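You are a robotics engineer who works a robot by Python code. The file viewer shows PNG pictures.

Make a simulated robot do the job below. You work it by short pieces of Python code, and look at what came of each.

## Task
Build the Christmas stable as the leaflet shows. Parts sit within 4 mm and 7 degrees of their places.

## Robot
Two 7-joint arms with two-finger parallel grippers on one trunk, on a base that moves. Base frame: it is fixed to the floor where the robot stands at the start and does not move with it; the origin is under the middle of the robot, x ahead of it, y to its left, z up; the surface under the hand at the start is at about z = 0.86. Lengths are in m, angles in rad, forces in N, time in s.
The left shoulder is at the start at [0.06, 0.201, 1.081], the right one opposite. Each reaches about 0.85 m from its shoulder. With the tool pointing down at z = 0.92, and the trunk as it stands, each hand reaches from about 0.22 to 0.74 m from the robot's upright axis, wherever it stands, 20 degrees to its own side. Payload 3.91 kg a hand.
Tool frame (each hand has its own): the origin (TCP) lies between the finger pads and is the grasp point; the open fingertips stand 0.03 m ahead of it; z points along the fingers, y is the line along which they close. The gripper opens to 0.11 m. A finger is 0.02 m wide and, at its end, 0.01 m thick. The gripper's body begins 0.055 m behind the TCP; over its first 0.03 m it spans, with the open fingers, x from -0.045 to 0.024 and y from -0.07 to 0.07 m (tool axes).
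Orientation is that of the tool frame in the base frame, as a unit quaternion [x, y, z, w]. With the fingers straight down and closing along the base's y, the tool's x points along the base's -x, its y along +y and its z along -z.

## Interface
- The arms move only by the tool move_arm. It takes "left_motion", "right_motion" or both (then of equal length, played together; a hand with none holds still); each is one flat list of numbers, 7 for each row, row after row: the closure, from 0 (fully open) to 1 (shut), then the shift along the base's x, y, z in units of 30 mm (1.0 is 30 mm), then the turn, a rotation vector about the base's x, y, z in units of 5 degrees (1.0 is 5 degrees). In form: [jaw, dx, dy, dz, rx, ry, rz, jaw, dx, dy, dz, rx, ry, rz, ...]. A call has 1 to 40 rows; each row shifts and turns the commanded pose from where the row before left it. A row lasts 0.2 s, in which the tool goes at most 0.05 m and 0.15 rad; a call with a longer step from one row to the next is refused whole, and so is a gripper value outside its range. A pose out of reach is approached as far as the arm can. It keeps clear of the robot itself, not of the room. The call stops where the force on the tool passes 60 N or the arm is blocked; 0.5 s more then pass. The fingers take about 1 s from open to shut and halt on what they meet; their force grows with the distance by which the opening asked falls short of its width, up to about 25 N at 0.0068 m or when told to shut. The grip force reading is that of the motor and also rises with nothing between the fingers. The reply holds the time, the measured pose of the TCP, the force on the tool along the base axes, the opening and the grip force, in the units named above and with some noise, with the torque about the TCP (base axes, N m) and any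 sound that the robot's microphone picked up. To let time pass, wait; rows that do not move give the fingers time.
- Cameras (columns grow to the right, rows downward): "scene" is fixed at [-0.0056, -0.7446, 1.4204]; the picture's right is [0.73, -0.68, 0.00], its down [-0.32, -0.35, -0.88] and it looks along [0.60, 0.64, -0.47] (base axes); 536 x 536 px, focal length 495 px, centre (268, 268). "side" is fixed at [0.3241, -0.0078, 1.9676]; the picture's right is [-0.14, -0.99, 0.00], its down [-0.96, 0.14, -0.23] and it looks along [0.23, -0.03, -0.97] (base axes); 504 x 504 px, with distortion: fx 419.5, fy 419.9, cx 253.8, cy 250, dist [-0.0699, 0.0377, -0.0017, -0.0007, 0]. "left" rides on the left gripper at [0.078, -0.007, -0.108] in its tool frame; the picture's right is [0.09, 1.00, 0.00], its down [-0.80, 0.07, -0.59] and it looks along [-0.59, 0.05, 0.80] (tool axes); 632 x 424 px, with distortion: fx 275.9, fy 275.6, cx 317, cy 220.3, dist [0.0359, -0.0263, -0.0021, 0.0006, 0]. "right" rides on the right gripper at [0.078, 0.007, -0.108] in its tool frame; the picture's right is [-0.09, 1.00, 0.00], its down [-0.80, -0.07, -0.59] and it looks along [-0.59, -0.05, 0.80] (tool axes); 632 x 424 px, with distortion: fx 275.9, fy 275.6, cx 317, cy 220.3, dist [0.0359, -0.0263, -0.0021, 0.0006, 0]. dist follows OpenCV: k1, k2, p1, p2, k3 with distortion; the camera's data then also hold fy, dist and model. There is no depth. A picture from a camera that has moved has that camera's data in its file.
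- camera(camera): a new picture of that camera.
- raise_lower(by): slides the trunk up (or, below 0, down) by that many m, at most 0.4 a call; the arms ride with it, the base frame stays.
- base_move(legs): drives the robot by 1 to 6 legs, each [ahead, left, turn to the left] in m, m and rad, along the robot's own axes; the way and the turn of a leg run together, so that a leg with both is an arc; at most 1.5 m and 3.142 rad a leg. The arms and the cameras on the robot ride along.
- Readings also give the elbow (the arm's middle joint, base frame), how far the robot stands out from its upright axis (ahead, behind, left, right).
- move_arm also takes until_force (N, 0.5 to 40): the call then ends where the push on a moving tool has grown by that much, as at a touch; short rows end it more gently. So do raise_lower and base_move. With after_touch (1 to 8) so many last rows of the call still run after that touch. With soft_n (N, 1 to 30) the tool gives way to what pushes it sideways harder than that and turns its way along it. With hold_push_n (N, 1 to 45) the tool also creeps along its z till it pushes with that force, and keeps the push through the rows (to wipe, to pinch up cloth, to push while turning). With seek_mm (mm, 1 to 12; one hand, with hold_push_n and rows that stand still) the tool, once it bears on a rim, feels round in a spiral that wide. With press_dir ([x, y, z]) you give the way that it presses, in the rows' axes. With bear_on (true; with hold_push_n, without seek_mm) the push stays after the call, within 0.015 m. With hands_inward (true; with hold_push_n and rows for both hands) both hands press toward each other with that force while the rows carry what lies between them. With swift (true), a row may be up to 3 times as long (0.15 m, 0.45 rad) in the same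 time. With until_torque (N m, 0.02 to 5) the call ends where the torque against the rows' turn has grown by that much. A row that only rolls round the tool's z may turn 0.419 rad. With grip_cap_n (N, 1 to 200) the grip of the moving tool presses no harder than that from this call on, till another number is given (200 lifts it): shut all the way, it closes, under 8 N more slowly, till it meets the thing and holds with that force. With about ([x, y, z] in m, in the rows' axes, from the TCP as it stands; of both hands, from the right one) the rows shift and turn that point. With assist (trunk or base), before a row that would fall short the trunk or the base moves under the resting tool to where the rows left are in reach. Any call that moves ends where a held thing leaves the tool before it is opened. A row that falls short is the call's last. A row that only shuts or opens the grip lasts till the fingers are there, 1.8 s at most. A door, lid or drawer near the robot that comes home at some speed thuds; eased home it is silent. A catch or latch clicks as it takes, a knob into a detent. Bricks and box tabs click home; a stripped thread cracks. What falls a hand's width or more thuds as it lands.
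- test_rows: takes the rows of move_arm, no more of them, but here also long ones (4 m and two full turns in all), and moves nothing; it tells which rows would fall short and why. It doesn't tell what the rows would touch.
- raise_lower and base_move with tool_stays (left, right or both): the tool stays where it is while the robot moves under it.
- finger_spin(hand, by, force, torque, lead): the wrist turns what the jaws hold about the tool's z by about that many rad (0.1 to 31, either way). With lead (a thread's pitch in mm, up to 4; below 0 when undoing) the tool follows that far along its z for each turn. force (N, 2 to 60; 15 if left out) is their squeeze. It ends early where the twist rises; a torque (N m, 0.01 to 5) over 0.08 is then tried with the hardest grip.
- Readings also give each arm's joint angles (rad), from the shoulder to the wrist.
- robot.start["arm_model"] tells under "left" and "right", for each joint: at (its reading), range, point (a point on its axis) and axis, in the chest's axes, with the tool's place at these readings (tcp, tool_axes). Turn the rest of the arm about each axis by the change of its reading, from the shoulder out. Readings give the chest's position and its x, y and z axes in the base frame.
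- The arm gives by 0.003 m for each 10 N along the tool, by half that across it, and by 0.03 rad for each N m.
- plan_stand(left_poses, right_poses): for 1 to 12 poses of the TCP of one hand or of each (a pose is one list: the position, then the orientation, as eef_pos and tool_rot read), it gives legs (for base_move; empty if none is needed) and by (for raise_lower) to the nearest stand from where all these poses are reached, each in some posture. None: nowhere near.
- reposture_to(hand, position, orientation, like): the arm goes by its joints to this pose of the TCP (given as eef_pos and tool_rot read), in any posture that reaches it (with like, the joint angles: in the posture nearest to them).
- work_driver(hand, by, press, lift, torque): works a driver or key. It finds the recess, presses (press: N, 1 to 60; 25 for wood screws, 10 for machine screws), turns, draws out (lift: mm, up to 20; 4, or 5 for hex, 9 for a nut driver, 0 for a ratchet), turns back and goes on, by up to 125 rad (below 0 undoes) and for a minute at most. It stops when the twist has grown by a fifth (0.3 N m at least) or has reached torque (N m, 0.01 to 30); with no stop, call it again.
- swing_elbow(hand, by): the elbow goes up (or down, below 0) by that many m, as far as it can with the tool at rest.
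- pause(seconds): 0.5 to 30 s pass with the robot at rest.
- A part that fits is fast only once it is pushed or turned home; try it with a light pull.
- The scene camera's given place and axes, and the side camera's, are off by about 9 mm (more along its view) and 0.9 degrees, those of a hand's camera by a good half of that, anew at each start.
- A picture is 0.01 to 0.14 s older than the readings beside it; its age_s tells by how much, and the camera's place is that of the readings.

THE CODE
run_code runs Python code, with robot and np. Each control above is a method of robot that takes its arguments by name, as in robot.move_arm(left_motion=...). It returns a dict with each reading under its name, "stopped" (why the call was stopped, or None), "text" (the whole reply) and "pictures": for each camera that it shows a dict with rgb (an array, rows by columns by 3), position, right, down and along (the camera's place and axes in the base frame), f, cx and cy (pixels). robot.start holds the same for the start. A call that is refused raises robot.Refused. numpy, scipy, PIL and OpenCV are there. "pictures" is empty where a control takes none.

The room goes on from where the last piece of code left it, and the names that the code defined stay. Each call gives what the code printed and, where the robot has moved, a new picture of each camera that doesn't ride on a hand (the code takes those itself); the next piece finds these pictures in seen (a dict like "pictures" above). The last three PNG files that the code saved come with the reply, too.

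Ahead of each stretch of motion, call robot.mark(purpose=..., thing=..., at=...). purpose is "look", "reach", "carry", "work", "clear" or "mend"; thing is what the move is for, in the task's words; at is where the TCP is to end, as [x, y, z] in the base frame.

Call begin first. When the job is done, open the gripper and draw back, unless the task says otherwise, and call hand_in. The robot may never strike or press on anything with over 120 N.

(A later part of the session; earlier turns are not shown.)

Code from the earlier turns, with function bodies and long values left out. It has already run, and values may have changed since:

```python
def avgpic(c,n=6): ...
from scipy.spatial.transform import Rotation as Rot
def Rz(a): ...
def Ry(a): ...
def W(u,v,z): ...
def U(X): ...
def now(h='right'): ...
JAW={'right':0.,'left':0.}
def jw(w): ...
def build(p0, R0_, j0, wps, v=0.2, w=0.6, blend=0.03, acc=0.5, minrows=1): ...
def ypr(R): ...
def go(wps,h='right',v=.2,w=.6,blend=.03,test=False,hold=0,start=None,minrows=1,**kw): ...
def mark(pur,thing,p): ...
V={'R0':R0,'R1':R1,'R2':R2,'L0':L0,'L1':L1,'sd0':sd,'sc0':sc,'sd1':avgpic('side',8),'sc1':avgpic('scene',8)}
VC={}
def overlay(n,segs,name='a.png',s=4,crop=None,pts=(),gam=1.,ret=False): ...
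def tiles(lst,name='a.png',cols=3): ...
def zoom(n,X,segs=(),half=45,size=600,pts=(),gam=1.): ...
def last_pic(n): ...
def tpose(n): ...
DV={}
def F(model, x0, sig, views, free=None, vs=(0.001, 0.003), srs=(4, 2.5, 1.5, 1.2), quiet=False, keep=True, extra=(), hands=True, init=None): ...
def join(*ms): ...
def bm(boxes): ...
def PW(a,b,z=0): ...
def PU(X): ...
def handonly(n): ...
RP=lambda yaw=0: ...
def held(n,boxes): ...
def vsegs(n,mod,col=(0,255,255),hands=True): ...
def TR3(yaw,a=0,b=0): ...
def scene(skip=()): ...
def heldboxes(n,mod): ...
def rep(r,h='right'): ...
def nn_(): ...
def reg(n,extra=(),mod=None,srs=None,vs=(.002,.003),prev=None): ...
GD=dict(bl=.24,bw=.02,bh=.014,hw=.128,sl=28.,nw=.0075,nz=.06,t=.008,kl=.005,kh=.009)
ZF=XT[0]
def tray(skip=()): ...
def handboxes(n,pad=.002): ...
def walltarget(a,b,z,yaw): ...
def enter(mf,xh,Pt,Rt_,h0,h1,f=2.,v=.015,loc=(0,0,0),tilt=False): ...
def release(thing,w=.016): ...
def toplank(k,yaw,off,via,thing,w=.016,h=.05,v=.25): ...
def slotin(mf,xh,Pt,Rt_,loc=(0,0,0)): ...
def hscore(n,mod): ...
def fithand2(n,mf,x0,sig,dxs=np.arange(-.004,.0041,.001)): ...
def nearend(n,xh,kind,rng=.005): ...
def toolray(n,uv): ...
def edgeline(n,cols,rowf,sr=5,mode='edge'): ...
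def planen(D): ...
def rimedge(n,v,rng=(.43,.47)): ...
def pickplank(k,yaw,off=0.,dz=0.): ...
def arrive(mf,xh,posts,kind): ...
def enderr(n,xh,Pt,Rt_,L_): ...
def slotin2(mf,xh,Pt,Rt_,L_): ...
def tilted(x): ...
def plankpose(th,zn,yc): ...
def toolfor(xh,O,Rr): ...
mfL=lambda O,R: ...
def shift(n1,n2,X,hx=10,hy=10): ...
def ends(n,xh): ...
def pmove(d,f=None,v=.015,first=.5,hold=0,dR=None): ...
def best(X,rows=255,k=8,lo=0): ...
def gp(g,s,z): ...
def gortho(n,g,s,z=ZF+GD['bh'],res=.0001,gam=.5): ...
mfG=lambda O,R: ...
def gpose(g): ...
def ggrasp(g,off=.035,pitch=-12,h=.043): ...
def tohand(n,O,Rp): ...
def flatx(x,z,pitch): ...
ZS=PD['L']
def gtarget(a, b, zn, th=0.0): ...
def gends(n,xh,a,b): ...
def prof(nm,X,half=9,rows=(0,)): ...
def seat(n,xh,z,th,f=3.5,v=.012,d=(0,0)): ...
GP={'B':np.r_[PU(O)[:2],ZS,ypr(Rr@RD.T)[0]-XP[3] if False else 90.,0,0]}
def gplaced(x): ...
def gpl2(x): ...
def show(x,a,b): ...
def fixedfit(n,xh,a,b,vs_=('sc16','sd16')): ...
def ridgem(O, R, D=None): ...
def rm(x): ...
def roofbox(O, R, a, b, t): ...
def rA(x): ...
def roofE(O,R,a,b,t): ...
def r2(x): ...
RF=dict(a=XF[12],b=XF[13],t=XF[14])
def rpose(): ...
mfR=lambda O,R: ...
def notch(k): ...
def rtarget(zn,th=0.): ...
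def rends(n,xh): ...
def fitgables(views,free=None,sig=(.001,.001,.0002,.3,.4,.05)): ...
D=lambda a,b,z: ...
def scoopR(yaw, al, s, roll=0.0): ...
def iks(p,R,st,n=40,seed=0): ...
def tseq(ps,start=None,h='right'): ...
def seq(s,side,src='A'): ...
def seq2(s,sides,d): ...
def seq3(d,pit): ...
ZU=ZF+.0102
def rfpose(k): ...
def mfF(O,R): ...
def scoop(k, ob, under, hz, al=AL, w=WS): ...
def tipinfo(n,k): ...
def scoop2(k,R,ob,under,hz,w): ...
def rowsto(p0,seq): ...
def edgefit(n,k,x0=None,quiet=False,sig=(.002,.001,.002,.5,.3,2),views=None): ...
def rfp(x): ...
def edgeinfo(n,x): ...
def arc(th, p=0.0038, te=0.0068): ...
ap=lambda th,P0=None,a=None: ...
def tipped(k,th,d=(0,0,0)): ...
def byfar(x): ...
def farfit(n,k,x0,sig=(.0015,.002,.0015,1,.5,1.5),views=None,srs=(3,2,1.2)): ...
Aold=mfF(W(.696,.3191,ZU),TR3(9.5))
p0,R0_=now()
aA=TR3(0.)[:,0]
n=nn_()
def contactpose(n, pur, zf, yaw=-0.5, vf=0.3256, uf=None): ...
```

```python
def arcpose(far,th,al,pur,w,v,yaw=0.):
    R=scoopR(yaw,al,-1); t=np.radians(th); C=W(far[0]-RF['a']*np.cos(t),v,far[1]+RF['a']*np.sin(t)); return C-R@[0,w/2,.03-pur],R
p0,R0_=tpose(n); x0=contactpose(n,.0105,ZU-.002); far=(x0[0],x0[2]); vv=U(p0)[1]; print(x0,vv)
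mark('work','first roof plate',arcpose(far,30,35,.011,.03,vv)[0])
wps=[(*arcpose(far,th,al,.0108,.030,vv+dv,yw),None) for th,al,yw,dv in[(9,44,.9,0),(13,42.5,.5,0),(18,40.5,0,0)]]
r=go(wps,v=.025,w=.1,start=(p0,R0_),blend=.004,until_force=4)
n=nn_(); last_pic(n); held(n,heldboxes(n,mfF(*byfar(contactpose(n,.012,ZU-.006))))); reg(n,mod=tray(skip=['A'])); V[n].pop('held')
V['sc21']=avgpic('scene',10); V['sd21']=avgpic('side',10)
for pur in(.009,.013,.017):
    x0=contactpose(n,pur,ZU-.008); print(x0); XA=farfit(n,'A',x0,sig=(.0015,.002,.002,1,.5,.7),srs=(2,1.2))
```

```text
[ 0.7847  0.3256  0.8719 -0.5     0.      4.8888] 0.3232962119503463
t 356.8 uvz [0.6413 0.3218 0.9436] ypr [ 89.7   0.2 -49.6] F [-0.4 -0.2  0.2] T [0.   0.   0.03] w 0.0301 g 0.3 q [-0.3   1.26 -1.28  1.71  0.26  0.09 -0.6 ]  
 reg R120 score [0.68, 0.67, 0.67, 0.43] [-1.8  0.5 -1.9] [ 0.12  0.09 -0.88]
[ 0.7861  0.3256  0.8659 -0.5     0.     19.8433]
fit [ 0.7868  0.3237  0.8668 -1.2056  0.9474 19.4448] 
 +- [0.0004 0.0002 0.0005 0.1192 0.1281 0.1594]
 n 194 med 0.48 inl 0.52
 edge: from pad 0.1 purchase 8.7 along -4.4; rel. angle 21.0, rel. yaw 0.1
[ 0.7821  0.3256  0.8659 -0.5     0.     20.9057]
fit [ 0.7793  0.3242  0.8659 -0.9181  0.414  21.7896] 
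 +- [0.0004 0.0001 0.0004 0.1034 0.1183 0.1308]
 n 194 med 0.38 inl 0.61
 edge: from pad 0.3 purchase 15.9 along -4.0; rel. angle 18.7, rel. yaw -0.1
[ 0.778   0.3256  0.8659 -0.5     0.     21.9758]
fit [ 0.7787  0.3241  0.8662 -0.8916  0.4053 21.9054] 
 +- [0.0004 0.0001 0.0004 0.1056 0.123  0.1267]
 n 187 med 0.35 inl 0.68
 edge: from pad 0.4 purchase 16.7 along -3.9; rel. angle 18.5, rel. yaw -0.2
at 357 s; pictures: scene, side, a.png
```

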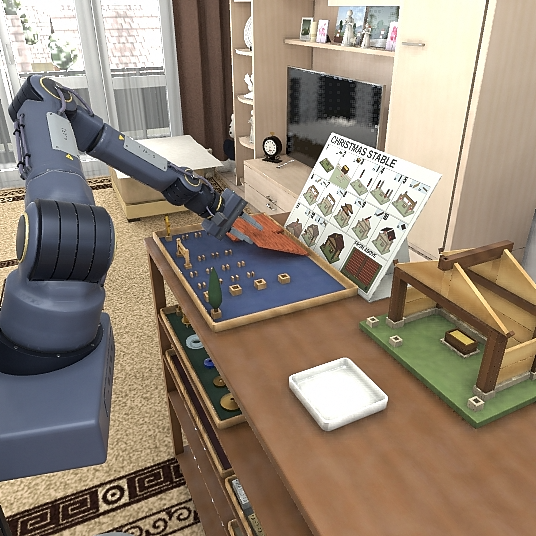

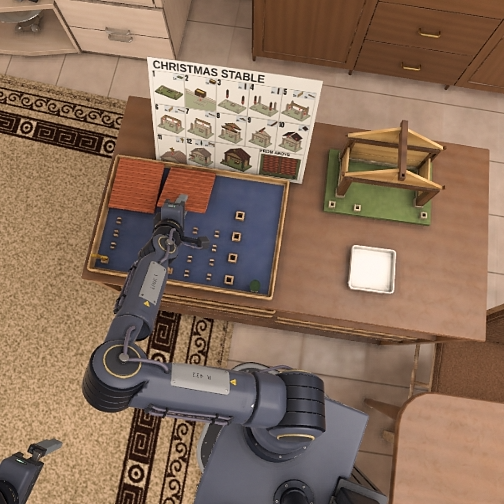

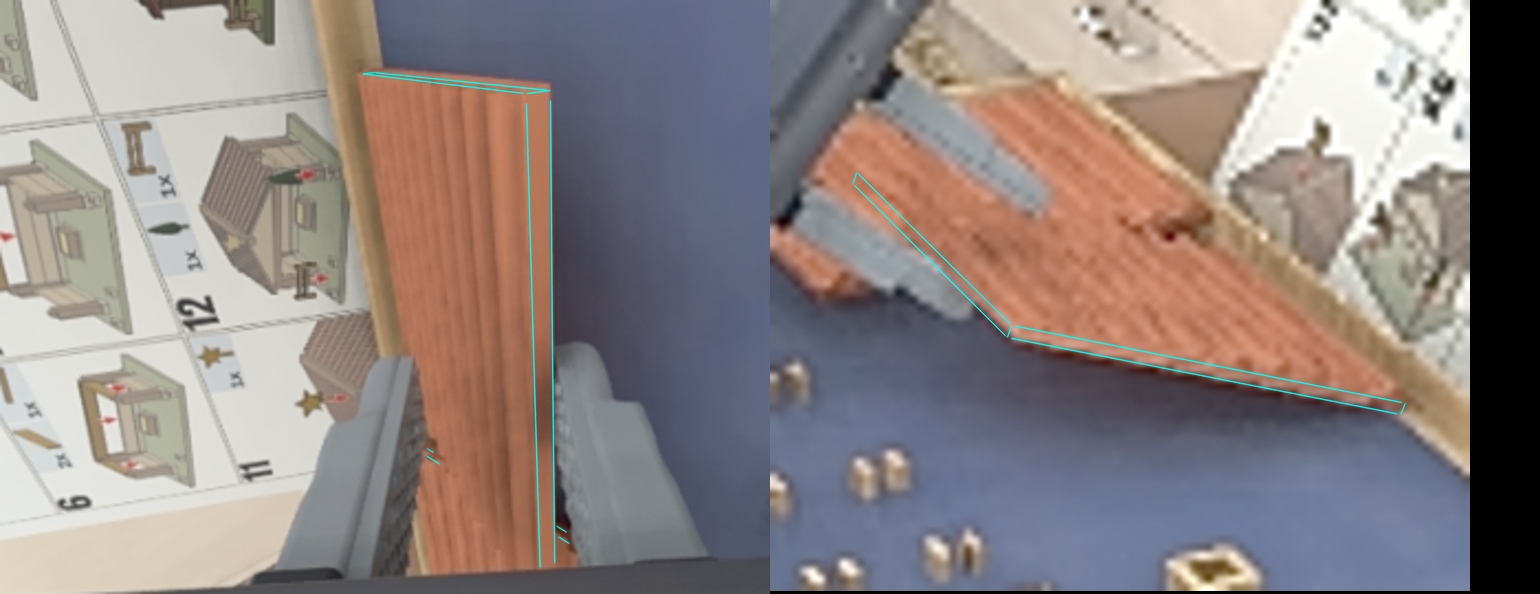

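```python
def copyreg(n,m): DV[n]=DV[m].copy(); VC[n]=VC[m].copy()
copyreg(n,'R119')
x0=contactpose(n,.016,ZF+.001); XA=farfit(n,'A',x0,sig=(.0015,.002,.001,1,.5,.7),srs=(2,1.2))
p0,R0_=tpose(n); vv=U(p0)[1]
far=(XA[0],XA[2]); print(far,vv)
wps=[(*arcpose(far,th,al,pur,.030,vv,-.4),None) for th,al,pur in[(25.5,38,.014),(30,35,.011)]]
r=go(wps,v=.025,w=.1,start=(p0,R0_),blend=.004,hold=1)
n=nn_(); last_pic(n); copyreg(n,'R119')
V['sc21']=avgpic('scene',10); V['sd21']=avgpic('side',10)
for pur in(.011,.015):
    x0=contactpose(n,pur,ZF+.0005); print(x0); XA=farfit(n,'A',x0,sig=(.0015,.002,.001,1,.5,.7),srs=(2,1.2))
```

```text
fit [ 0.7793  0.3263  0.8647 -0.164   0.3892 22.4845] 
 +- [0.0003 0.0001 0.0004 0.0623 0.1044 0.1217]
 n 190 med 0.4 inl 0.53
 edge: from pad 0.4 purchase 14.8 along -2.4; rel. angle 18.0, rel. yaw -0.1
(np.float64(0.7792608193629643), np.float64(0.8646907712658579)) 0.32424826311158084
t 358.8 uvz [0.6441 0.3208 0.9644] ypr [ 89.4   0.2 -55.3] F [-0.2  0.  -0.3] T [-0.   -0.02 -0.02] w 0.0301 g 0.4 q [-0.35  1.33 -1.37  1.73  0.29  0.07 -0.56]  
[ 0.7774  0.3256  0.8642 -0.5     0.     30.6642]
fit [ 0.778   0.3251  0.8658 -0.3101  0.2079 30.2175] 
 +- [0.0007 0.0002 0.0004 0.1061 0.1069 0.167 ]
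 n 145 med 0.31 inl 0.67
 edge: from pad 0.4 purchase 11.4 along -2.6; rel. angle 4.6, rel. yaw -0.2
[ 0.7728  0.3256  0.8642 -0.5     0.     31.6892]
fit [ 0.7743  0.326   0.8644  0.106   0.3992 31.5098] 
 +- [0.0006 0.0002 0.0005 0.1043 0.1039 0.1774]
 n 142 med 0.31 inl 0.66
 edge: from pad 0.6 purchase 13.8 along -2.5; rel. angle 3.3, rel. yaw -0.6
at 359 s; pictures: scene, side, a.png
```

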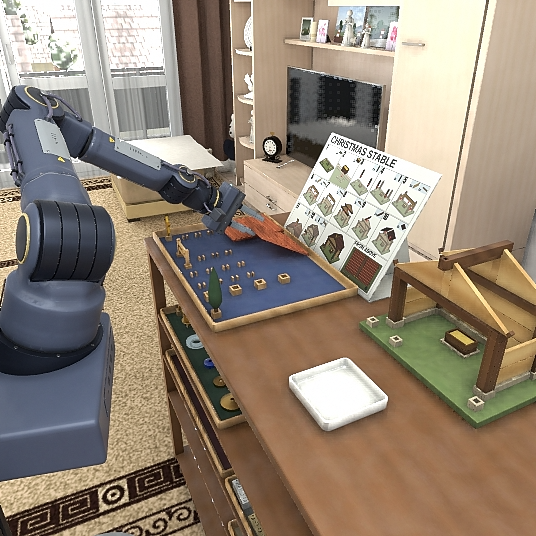

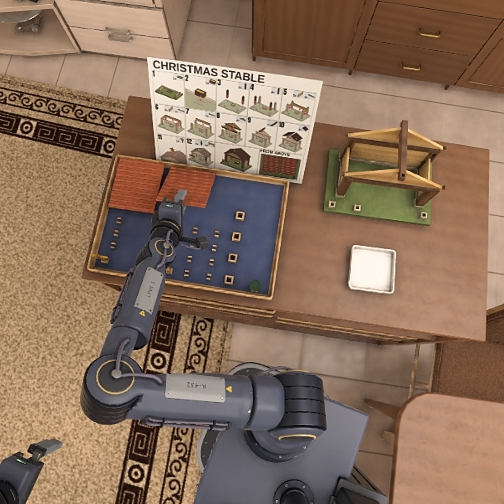

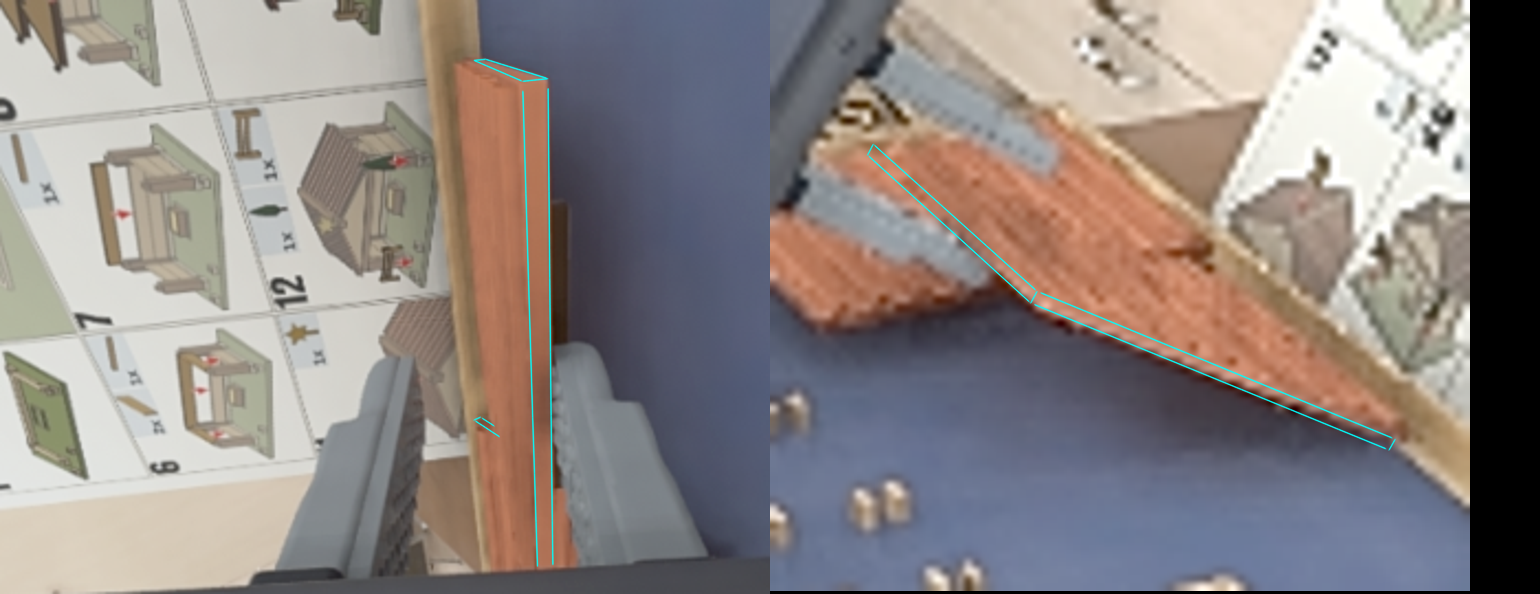

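```python
rows=[]
for w_ in(.025,.02,.015,.01,.006): rows+=[jw(w_),0,0,0,0,0,0]
rows+=[1.,0,0,0,0,0,0]
r=robot.move_arm(right_motion=[float(x) for x in rows]); JAW['right']=1.; rep(r,'right')
n=nn_(); last_pic(n); copyreg(n,'R119')
V['sc21']=avgpic('scene',10); V['sd21']=avgpic('side',10)
for pur in(.009,.012):
    x0=contactpose(n,pur,ZF+.001); print(x0); XA=farfit(n,'A',x0,sig=(.0015,.002,.001,1,.5,.7),srs=(2,1.2))
```

```text
t 361.8 uvz [0.6439 0.3217 0.9636] ypr [ 89.5   0.4 -55.4] F [ 0.7 -0.9  0.2] T [-0.   -0.05  0.06] w 0.0079 g 18.9 q [-0.36  1.33 -1.37  1.73  0.29  0.06 -0.56]  
[ 0.781   0.3256  0.8647 -0.5     0.     33.6831]
fit [ 0.7821  0.3232  0.8649 -0.4441  0.2967 33.4167] 
 +- [0.0006 0.0004 0.0004 0.3108 0.2022 0.1521]
 n 122 med 0.24 inl 0.74
 edge: from pad 0.0 purchase 8.3 along -0.0; rel. angle 1.3, rel. yaw 0.1
[ 0.7774  0.3256  0.8647 -0.5     0.     34.4757]
fit [ 0.7759  0.3244  0.8644  0.0406  0.6116 34.9304] 
 +- [0.0005 0.0004 0.0004 0.2866 0.1859 0.0916]
 n 126 med 0.44 inl 0.52
 edge: from pad 0.1 purchase 13.0 along -0.1; rel. angle -0.2, rel. yaw -0.3
at 362 s; pictures: scene, side, a.png
```

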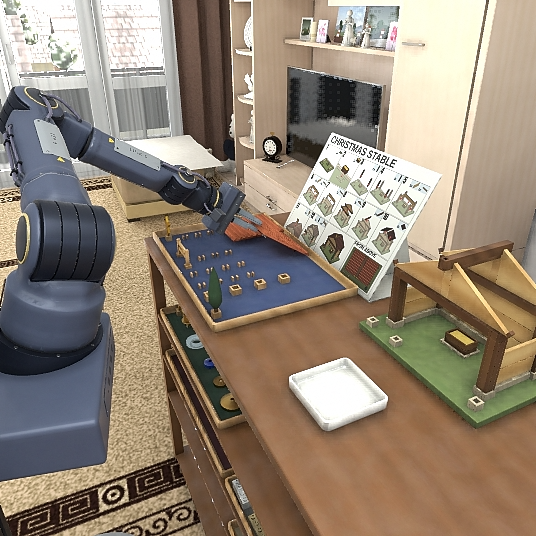

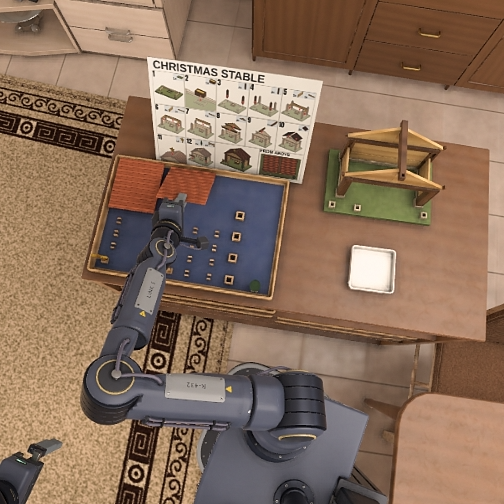

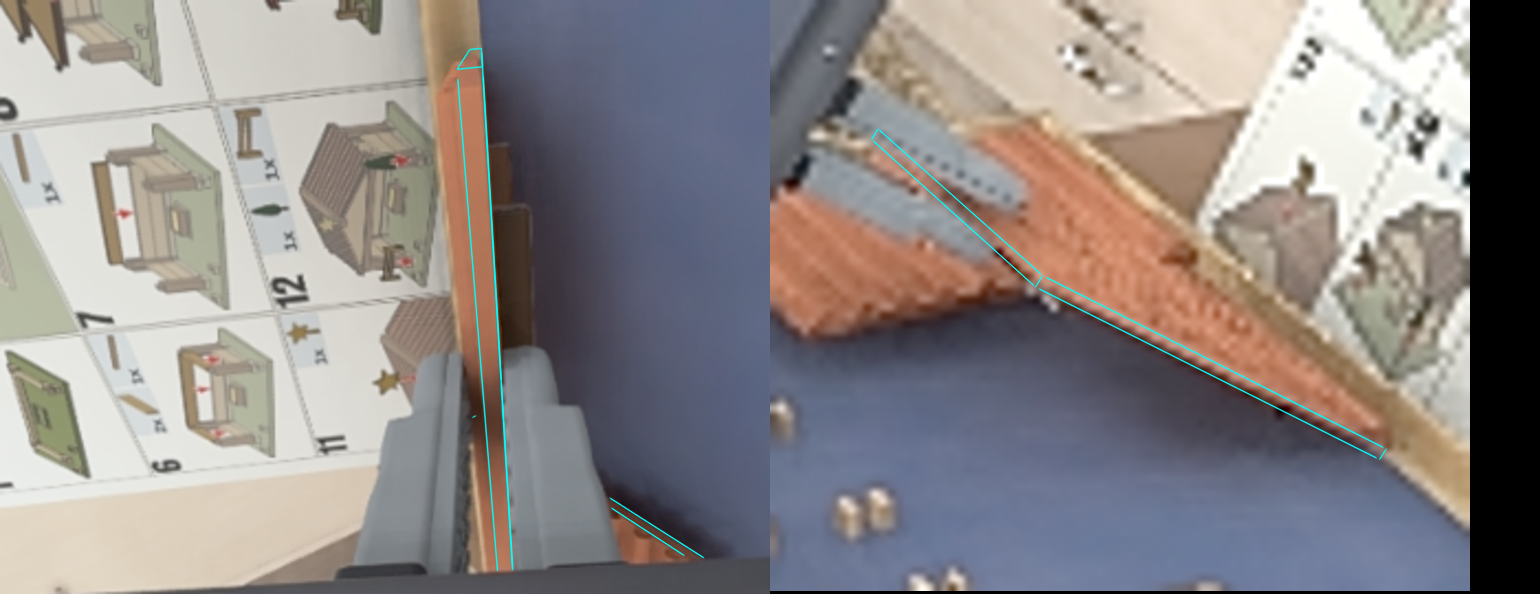

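```python
p0,R0_=now()
pfin=PW(-.094,.066,.148)
mark('carry','first roof plate',pfin)
r=go([(p0+W(-.006,0,.025),R0_,None),(p0+W(-.02,-.03,.075),scoopR(-.4,22,-1),None)],v=.06,w=.25,start=(p0,R0_),blend=.012,hold=1)
n=nn_(); last_pic(n); copyreg(n,'R119')
V['sc21']=avgpic('scene',10); V['sd21']=avgpic('side',10)
def inhandF(n,x):
    # x: shift of the near lower edge's middle in the tool frame (x, y, purchase); in-plane turn, roll, sag (degrees)
    p,R=tpose(n); return toolF(p,R,x)
def toolF(p,R,x):
    Rr=R@np.array([[0,-1,0],[0,0,-1],[1,0,0]]).astype(float)@Rz(np.radians(x[3]))@Ry(np.radians(x[5]))@Rot.from_rotvec([np.radians(x[4]),0,0]).as_matrix()
    return p+R@[x[0],x[1],.03-x[2]]+Rr[:,0]*RF['a']/2,Rr
CL=dict(a=.049,t=.005,l=.07,h=.0102,o=0.)
def mfC(O,R,C=None):
    C=C or CL; return join(mfF(O,R),bm([(O+R@[s*(C['a']-C['t']/2),C['o'],-C['h']/2],R,(C['t'],C['l'],C['h'])) for s in(-1,1)]))
xf=np.array([-.0035,.004,.010,0,0,0]); M=mfC(*inhandF(n,xf))
tiles([overlay(n,vsegs(n,M,hands=False),s=2.4,crop=(230,0,400,270),gam=.7,ret=True),zoom('sc21',inhandF(n,xf)[0],vsegs('sc21',M),half=(45,45),size=648,gam=.7),zoom('sd21',inhandF(n,xf)[0],vsegs('sd21',M),half=(45,45),size=648,gam=.7)],cols=3)
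```

```text
t 364.1 uvz [0.6237 0.292  1.0371] ypr [ 89.8  -0.1 -67.7] F [ 0.4 -0.4 -0.9] T [-0.02  0.12 -0.03] w 0.0079 g 18.4 q [-0.53  1.43 -1.57  1.93  0.3  -0.03 -0.51]
at 364 s; pictures: scene, side, a.png
```

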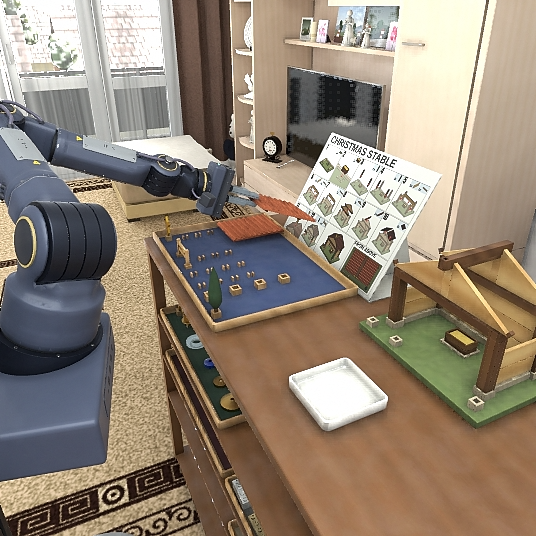

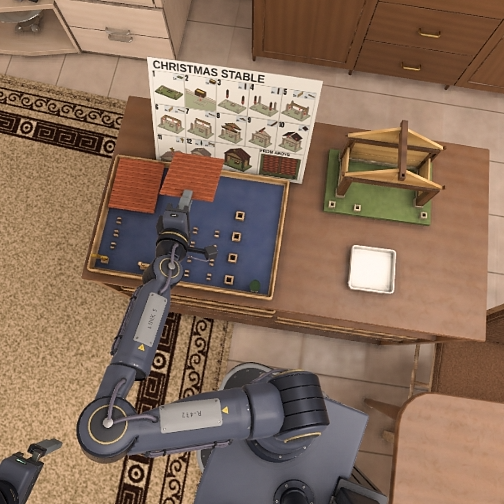

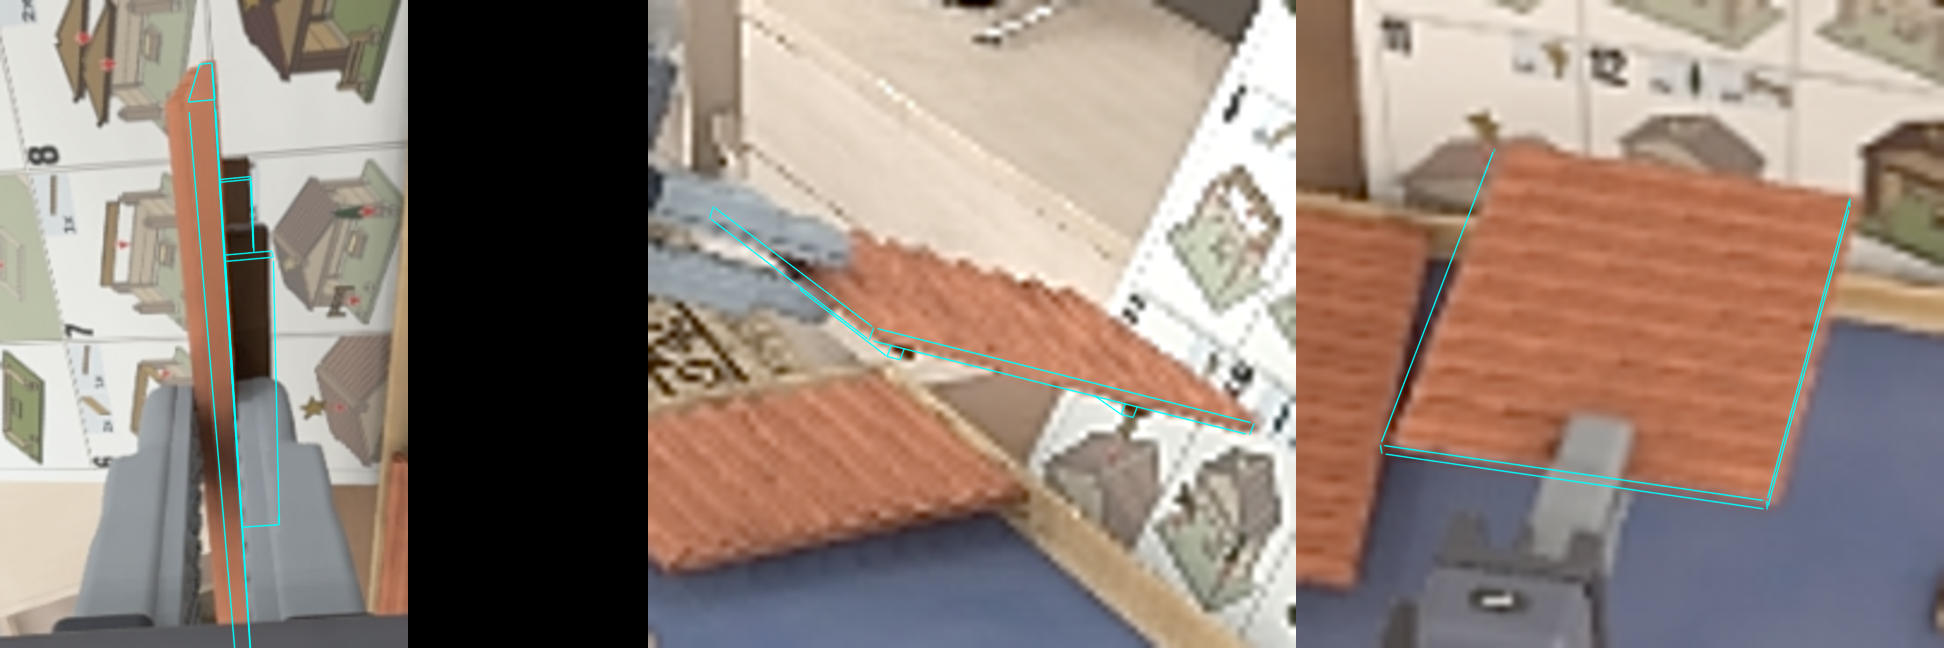

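```python
def mfH(O,R,C=None):  # plate edges that the hand camera can see, with cleats
    return mfC(O,R,C)
def hm(x): return mfC(*inhandF(n,x[:6]),dict(a=x[6],t=.005,l=x[7],h=x[8],o=0.))
x=F(hm,np.r_[xf,.047,.082,.0098],[.001,.0005,.0005,.5,.3,.5,.003,.003,.0005],[n],free=[],hands=False,extra=handonly(n),srs=(3,2,1.2))
xf=x[:6]; CL.update(a=x[6],l=x[7],h=x[8]); M=mfC(*inhandF(n,xf))
a=overlay(n,vsegs(n,M,hands=False),s=4,crop=(280,10,380,190),gam=.6,ret=True); b=overlay(n,[],s=4,crop=(280,10,380,190),gam=.5,ret=True)
O,Rr=inhandF(n,xf)
y=F(lambda y:mfC(O+y[:3],Rr),[0,0,0],[.003]*3,['sc21','sd21'],free=[],extra=handboxes(n,.001),srs=(3,2,1.2)); M=mfC(O+y[:3],Rr)
tiles([a,b,zoom('sc21',O,vsegs('sc21',M),half=(36,36),size=720,gam=.7)],cols=3)
```

```text
fit [-0.0032  0.0041  0.01   -0.2175  0.2757  0.3373  0.0477  0.0808  0.0089] 
 +- [0.0003 0.     0.0005 0.1361 0.0417 0.0232 0.0007 0.0005 0.0001]
 n 222 med 0.19 inl 0.92
fit [ 0.0001 -0.0027 -0.0021] 
 +- [0.0004 0.0002 0.0004]
 n 113 med 0.31 inl 0.64
at 364 s; pictures: none, as the robot has not moved
```

```python
CL.update(a=.0495)
def rooftarget(sg,d=0.,gap=0.,du=0.):
    # sg=+1 left slope; d: height along the normal; gap: from the eave stops
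    a=np.radians(GD['sl']); P=[]
    for k in'FB':
        O,R=gplaced(GP[k]); s=GD['ko']+gap+RF['b']/2; P.append(O+R@[sg*(GD['hw']-s*np.cos(a)),0,GD['bh']+s*np.sin(a)])
    ex=(P[1]-P[0])/np.linalg.norm(P[1]-P[0]); Rr=RP(0)@Rot.from_rotvec([-sg*a,0,0]).as_matrix()
    return (P[0]+P[1])/2+Rr[:,2]*d+Rr[:,0]*du,Rr
def toolforF(x,O,Rr):
    O1,R1=toolF(np.zeros(3),np.eye(3),x); R=Rr@R1.T; return O-R@O1,R
ph,Rh=toolforF(xf,*rooftarget(1,.03,.002)); print(U(ph),ypr(Rh),PU(rooftarget(1)[0]))
p0,R0_=now()
wps=[(W(.64,.17,1.095),scoopR(0,10,-1,-3),None),(W(.675,-.03,1.115),scoopR(.5,2,-1,-14),None),(ph+W(-.012,.005,.025),scoopR(.9,0,-1,-26),None),(ph,Rh,None)]
go(wps,v=.12,w=.35,blend=.04,test=True)
```

```text
[ 0.7319 -0.1245  1.066 ] [ 91.137  -28.333  -90.2201] [0.0005 0.0674 0.1428]
23 every row is in reach
at 364 s; pictures: scene, side
```

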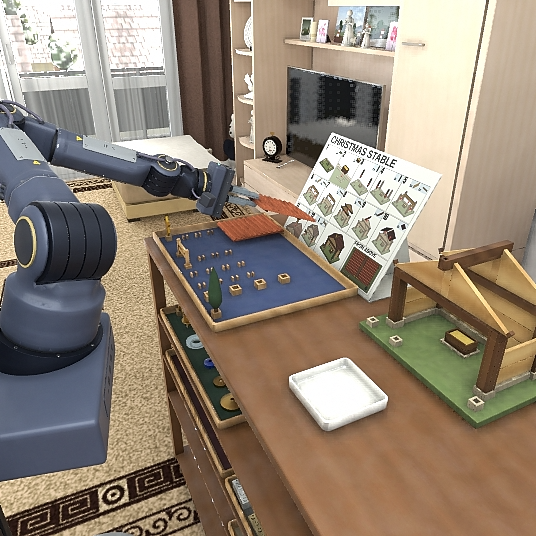

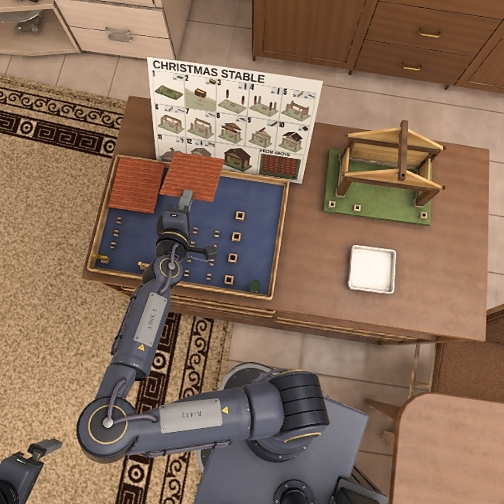

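```python
def pathcheck(p0,R0_,wps,x,v=.12,w=.35,blend=.04):
    rows,traj=build(p0,R0_,1.,wps,v,w,blend); p,R=p0.copy(),R0_.copy(); ml,ms=9,9
    g=np.array([[a*RF['a']/2,b*RF['b']/2,-.0] for a in np.linspace(-1,1,9) for b in np.linspace(-1,1,9)])
    for r_ in rows:
        p=p+r_[1:4]*.03; R=Rot.from_rotvec(np.radians(r_[4:7]*5)).as_matrix()@R; O,Rr=toolF(p,R,x); X=O+g@Rr.T; T=np.array([U(q) for q in X]); Q=np.array([PU(q) for q in X])
        dl=np.maximum((.788+.587*(T[:,2]-.867)-T[:,0])*.862,np.maximum(.013-T[:,1],T[:,2]-1.124)); ml=min(ml,dl.min())
        m=(np.abs(Q[:,0])<.085)&(np.abs(Q[:,1])<.14)
        if m.any(): ms=min(ms,((Q[m,2]-(ZS+GD['bh']+(GD['hw']-np.abs(Q[m,1]))*.533))*.88).min())
    print('leaflet',round(ml,3),'slope',round(ms,3),len(rows))
    return ml,ms
ml,ms=pathcheck(p0,R0_,wps,xf); assert ml>.03 and ms>.025
r=go(wps,v=.12,w=.35,blend=.04,hold=2)
n=nn_(); last_pic(n)
xf=F(lambda x:mfC(*inhandF(n,x)),xf,[.001,.0005,.0001,.5,.3,.5],[n],free=[],hands=False,extra=handonly(n),srs=(2,1.2))
held(n,heldboxes(n,mfC(*inhandF(n,xf)))); reg(n,mod=scene())
overlay(n,vsegs(n,scene())+vsegs(n,mfC(*inhandF(n,xf)),(255,255,0),hands=False),'a.png',s=2.4,crop=(120,0,632,270),gam=.7)
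```

```text
leaflet 0.039 slope 0.029 23
t 369.8 uvz [ 0.7336 -0.1248  1.0657] ypr [ 90.7 -28.3 -90.2] F [ 1.2 -0.2 -0.3] T [ 0.02  0.09 -0.01] w 0.0079 g 18.5 q [ 0.73  1.3  -1.56  2.07  0.13 -1.52 -0.74]  
fit [-0.003   0.004   0.01   -0.1234  0.4933  0.4885] 
 +- [0.0001 0.     0.0001 0.0709 0.0371 0.0228]
 n 253 med 0.26 inl 0.81
 reg R124 score [0.43, 0.41, 0.41, 0.38] [-2.1  2.2 -1.3] [-0.22 -0.29 -0.08]
at 370 s; pictures: scene, side, a.png
```

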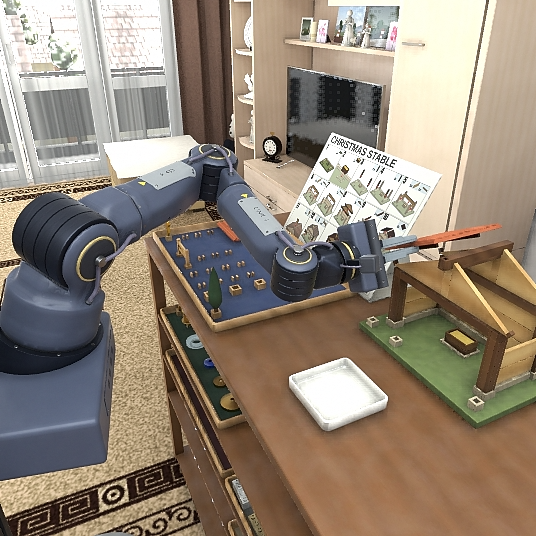

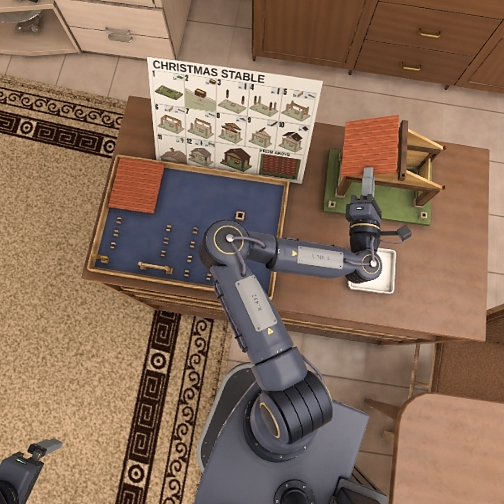

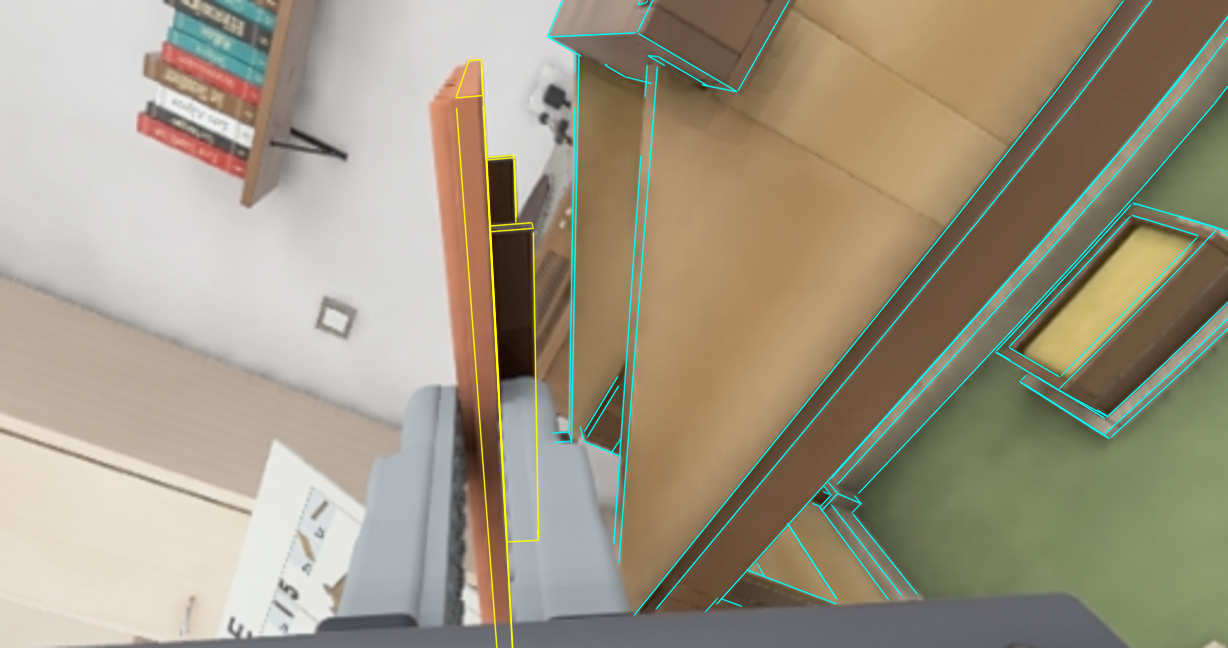

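```python
def rooferr(O,Rr,sg,lab=''):
    T,Rt=rooftarget(sg); e=Rt.T@(O-T); rv=np.degrees(Rot.from_matrix(Rt.T@Rr).as_rotvec())
    print(lab,'back %.1f, up-slope %.1f, height %.1f | roll %.2f, far end down %.2f, turn %.2f'%(e[0]*1e3,-sg*e[1]*1e3,e[2]*1e3,*rv)); return e,rv
V['scS']=V['sc20']; DV['scS']=DV['sc18'].copy(); VC['scS']=VC['sc18'].copy(); F(lambda x:scene(),[],[],['scS'],vs=(.003,.003),srs=(2,1.2))
V['sdS']=V['sd21']; DV['sdS']=DV['sd15'].copy(); VC['sdS']=VC['sd15'].copy(); F(lambda x:scene(),[],[],['sdS'],vs=(.003,.003),srs=(2,1.2))
def fixedroof(n,xf,sg,sig=(.002,.002,.001,.5,.5,.5),save=True,skip=()):
    V['sc22']=avgpic('scene',10); copyreg('sc22','scS'); V['sd22']=avgpic('side',10); copyreg('sd22','sdS')
    O,Rr=inhandF(n,xf); rooferr(O,Rr,sg,'hand ')
    pf=lambda y:(O+Rr@y[:3],Rr@Rot.from_rotvec(np.radians(y[3:])).as_matrix())
    y=F(lambda y:mfC(*pf(y)),np.zeros(6),sig,['sc22','sd22'],free=[],extra=scene(skip)[2]+handboxes(n,.001)[:5],srs=(2.5,1.5,1.2)); rooferr(*pf(y),sg,'fixed')
    M=join(scene(skip),mfC(*pf(y)))
    if save: tiles([zoom('sc22',O,vsegs('sc22',M),half=(55,45),size=770,gam=.8),zoom('sd22',O,vsegs('sd22',M),half=(45,45),size=630,gam=.8)],cols=2)
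    return y
y=fixedroof(n,xf,1)
```

```text
n 1081 med 0.31 inl 0.74
  scS 1081 [-0.1  0.   1.1] [-0.08 -0.23  0.03] +- [0.2 0.2 0.2]
 n 846 med 0.25 inl 0.79
  sdS 846 [ 1.  -0.1 -0.4] [-0.29 -0.28 -0.06] +- [0.3 0.2 0.6]
hand  back -0.3, up-slope 0.8, height 29.4 | roll 0.01, far end down 0.16, turn -0.54
fit [-0.0025 -0.0018  0.0005  0.1937 -0.1411  0.3039] 
 +- [0.0002 0.0002 0.0002 0.1472 0.1092 0.1786]
 n 176 med 0.27 inl 0.77
fixed back -2.9, up-slope 2.6, height 29.9 | roll 0.20, far end down 0.01, turn -0.23
at 370 s; pictures: a.png
```

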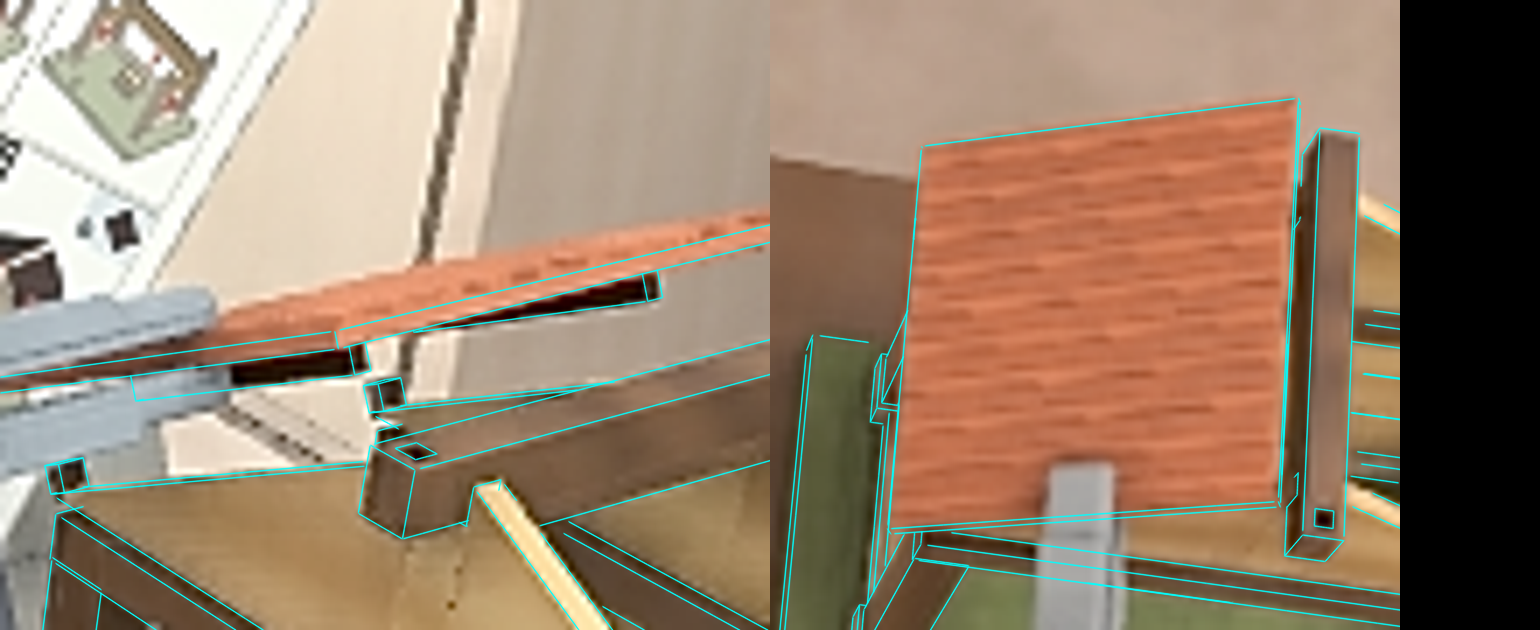

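```python
xf[2]=.012
def rmove(seq,sg,f=None,v=.02,hold=0,dR=None):
    p0,R0_=now(); Rt=rooftarget(sg)[1]; kw={} if f is None else {'until_force':f}; R=R0_ if dR is None else Rt@Rot.from_rotvec(np.radians(dR)).as_matrix()@Rt.T@R0_
    return go([(p0+Rt@np.array([a,-sg*b,c])*1e-3,R,None) for a,b,c in seq],v=v,start=(p0,R0_),blend=.002,hold=hold,**kw)
r=rmove([(2.4,.9,-8),(2.4,.9,-18)],1,v=.025,hold=1)
def rlook(skip=()):
    global xf,n
    n=nn_(); last_pic(n)
    xf=F(lambda x:mfC(*inhandF(n,x)),xf,[.0005,.0003,.0001,.3,.3,.5],[n],free=[],hands=False,extra=handonly(n),srs=(1.5,1.2),quiet=True); print(xf)
    held(n,heldboxes(n,mfC(*inhandF(n,xf)))); reg(n,mod=scene(skip))
    overlay(n,vsegs(n,scene(skip))+vsegs(n,mfC(*inhandF(n,xf)),(255,255,0),hands=False),'b.png',s=3,crop=(250,0,450,270),gam=.7)
rlook(); y=fixedroof(n,xf,1)
```

```text
t 371.5 uvz [ 0.7358 -0.1333  1.052 ] ypr [ 91.1 -28.3 -90.6] F [ 0.2 -0.4 -0.8] T [-0.03  0.11  0.03] w 0.0079 g 18.8 q [ 0.78  1.33 -1.52  2.03  0.16 -1.54 -0.76]  
[-0.003   0.004   0.012  -0.1331  0.4636  0.4639]
 reg R125 score [0.45, 0.44, 0.44, 0.37] [-1.6  1.1 -3.4] [-0.25 -0.36 -0.21]
hand  back 0.2, up-slope 1.5, height 11.9 | roll -0.05, far end down -0.43, turn -0.34
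fit [ 0.0003 -0.0009  0.0007  0.0337  0.1519  0.2668] 
 +- [0.0002 0.0002 0.0002 0.1616 0.1118 0.1623]
 n 183 med 0.22 inl 0.83
fixed back 0.5, up-slope 2.4, height 12.6 | roll -0.02, far end down -0.27, turn -0.07
at 372 s; pictures: scene, side, b.png, a.png
```

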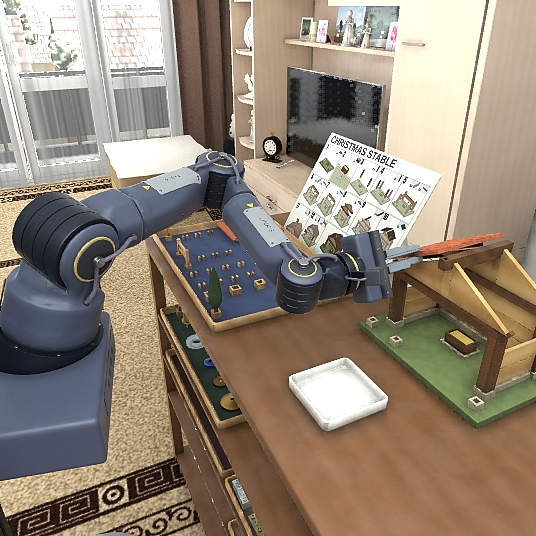

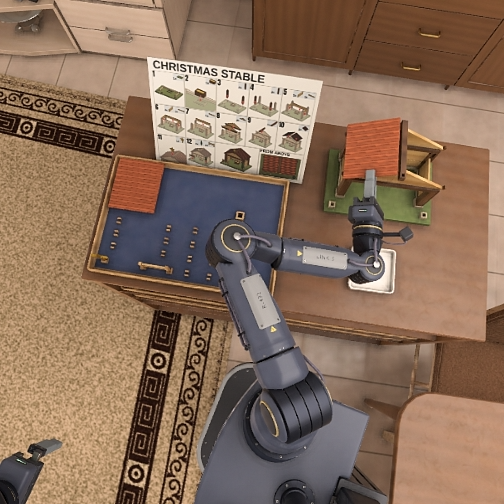

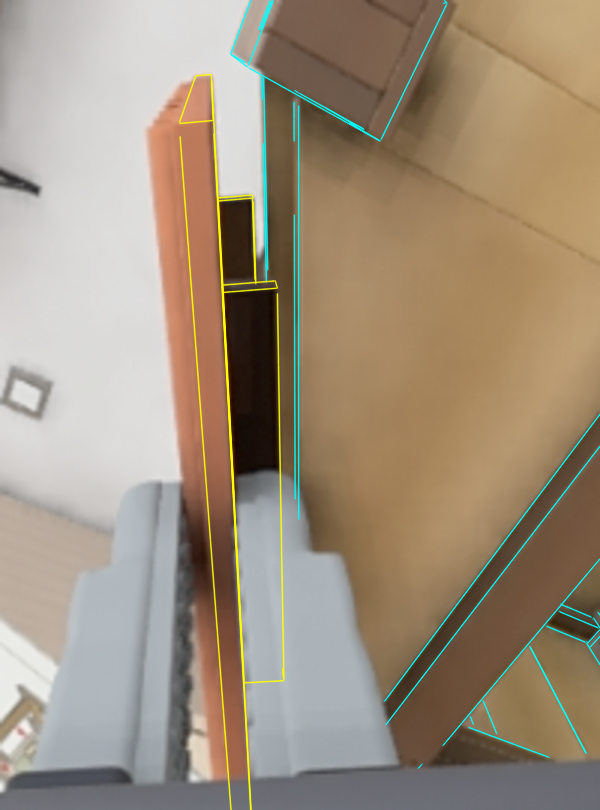

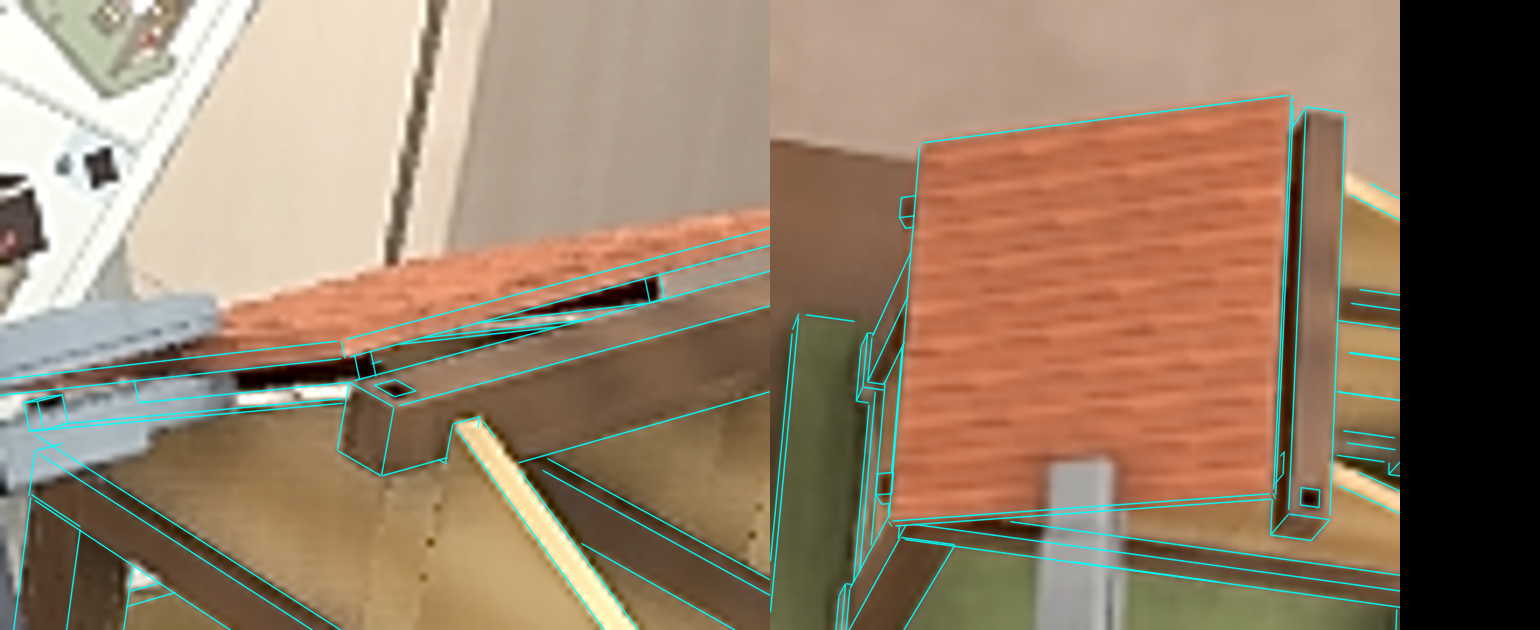

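```python
r=rmove([(-.2,0,-7),(-.2,-.5,-11),(-.2,-.5,-14)],1,f=1.8,v=.008)
rlook(); y=fixedroof(n,xf,1)
```

```text
t 374.4 uvz [ 0.7347 -0.1384  1.0406] ypr [ 91.1 -28.3 -90.6] F [-0.2  0.4 -0.4] T [0.04 0.1  0.05] w 0.0079 g 18.8 q [ 0.8   1.35 -1.49  2.02  0.19 -1.55 -0.77] STOP stopped in row 12 (right hand): the force on the tool changed by as much as 
[-0.0027  0.004   0.012  -0.2417  0.3919  0.3998]
 reg R126 score [0.41, 0.41, 0.39, 0.34] [-0.4 -0.3 -2.9] [ 0.22 -0.41  0.33]
hand  back 0.2, up-slope 1.8, height -0.3 | roll 0.35, far end down -0.76, turn -0.00
fit [ 0.001   0.0011 -0.0016 -0.0876 -0.3327 -0.0636] 
 +- [0.0003 0.0002 0.0004 0.2469 0.2208 0.1764]
 n 119 med 0.22 inl 0.82
fixed back 1.2, up-slope 0.7, height -1.8 | roll 0.26, far end down -1.09, turn -0.07
at 374 s; pictures: scene, side, b.png, a.png
```

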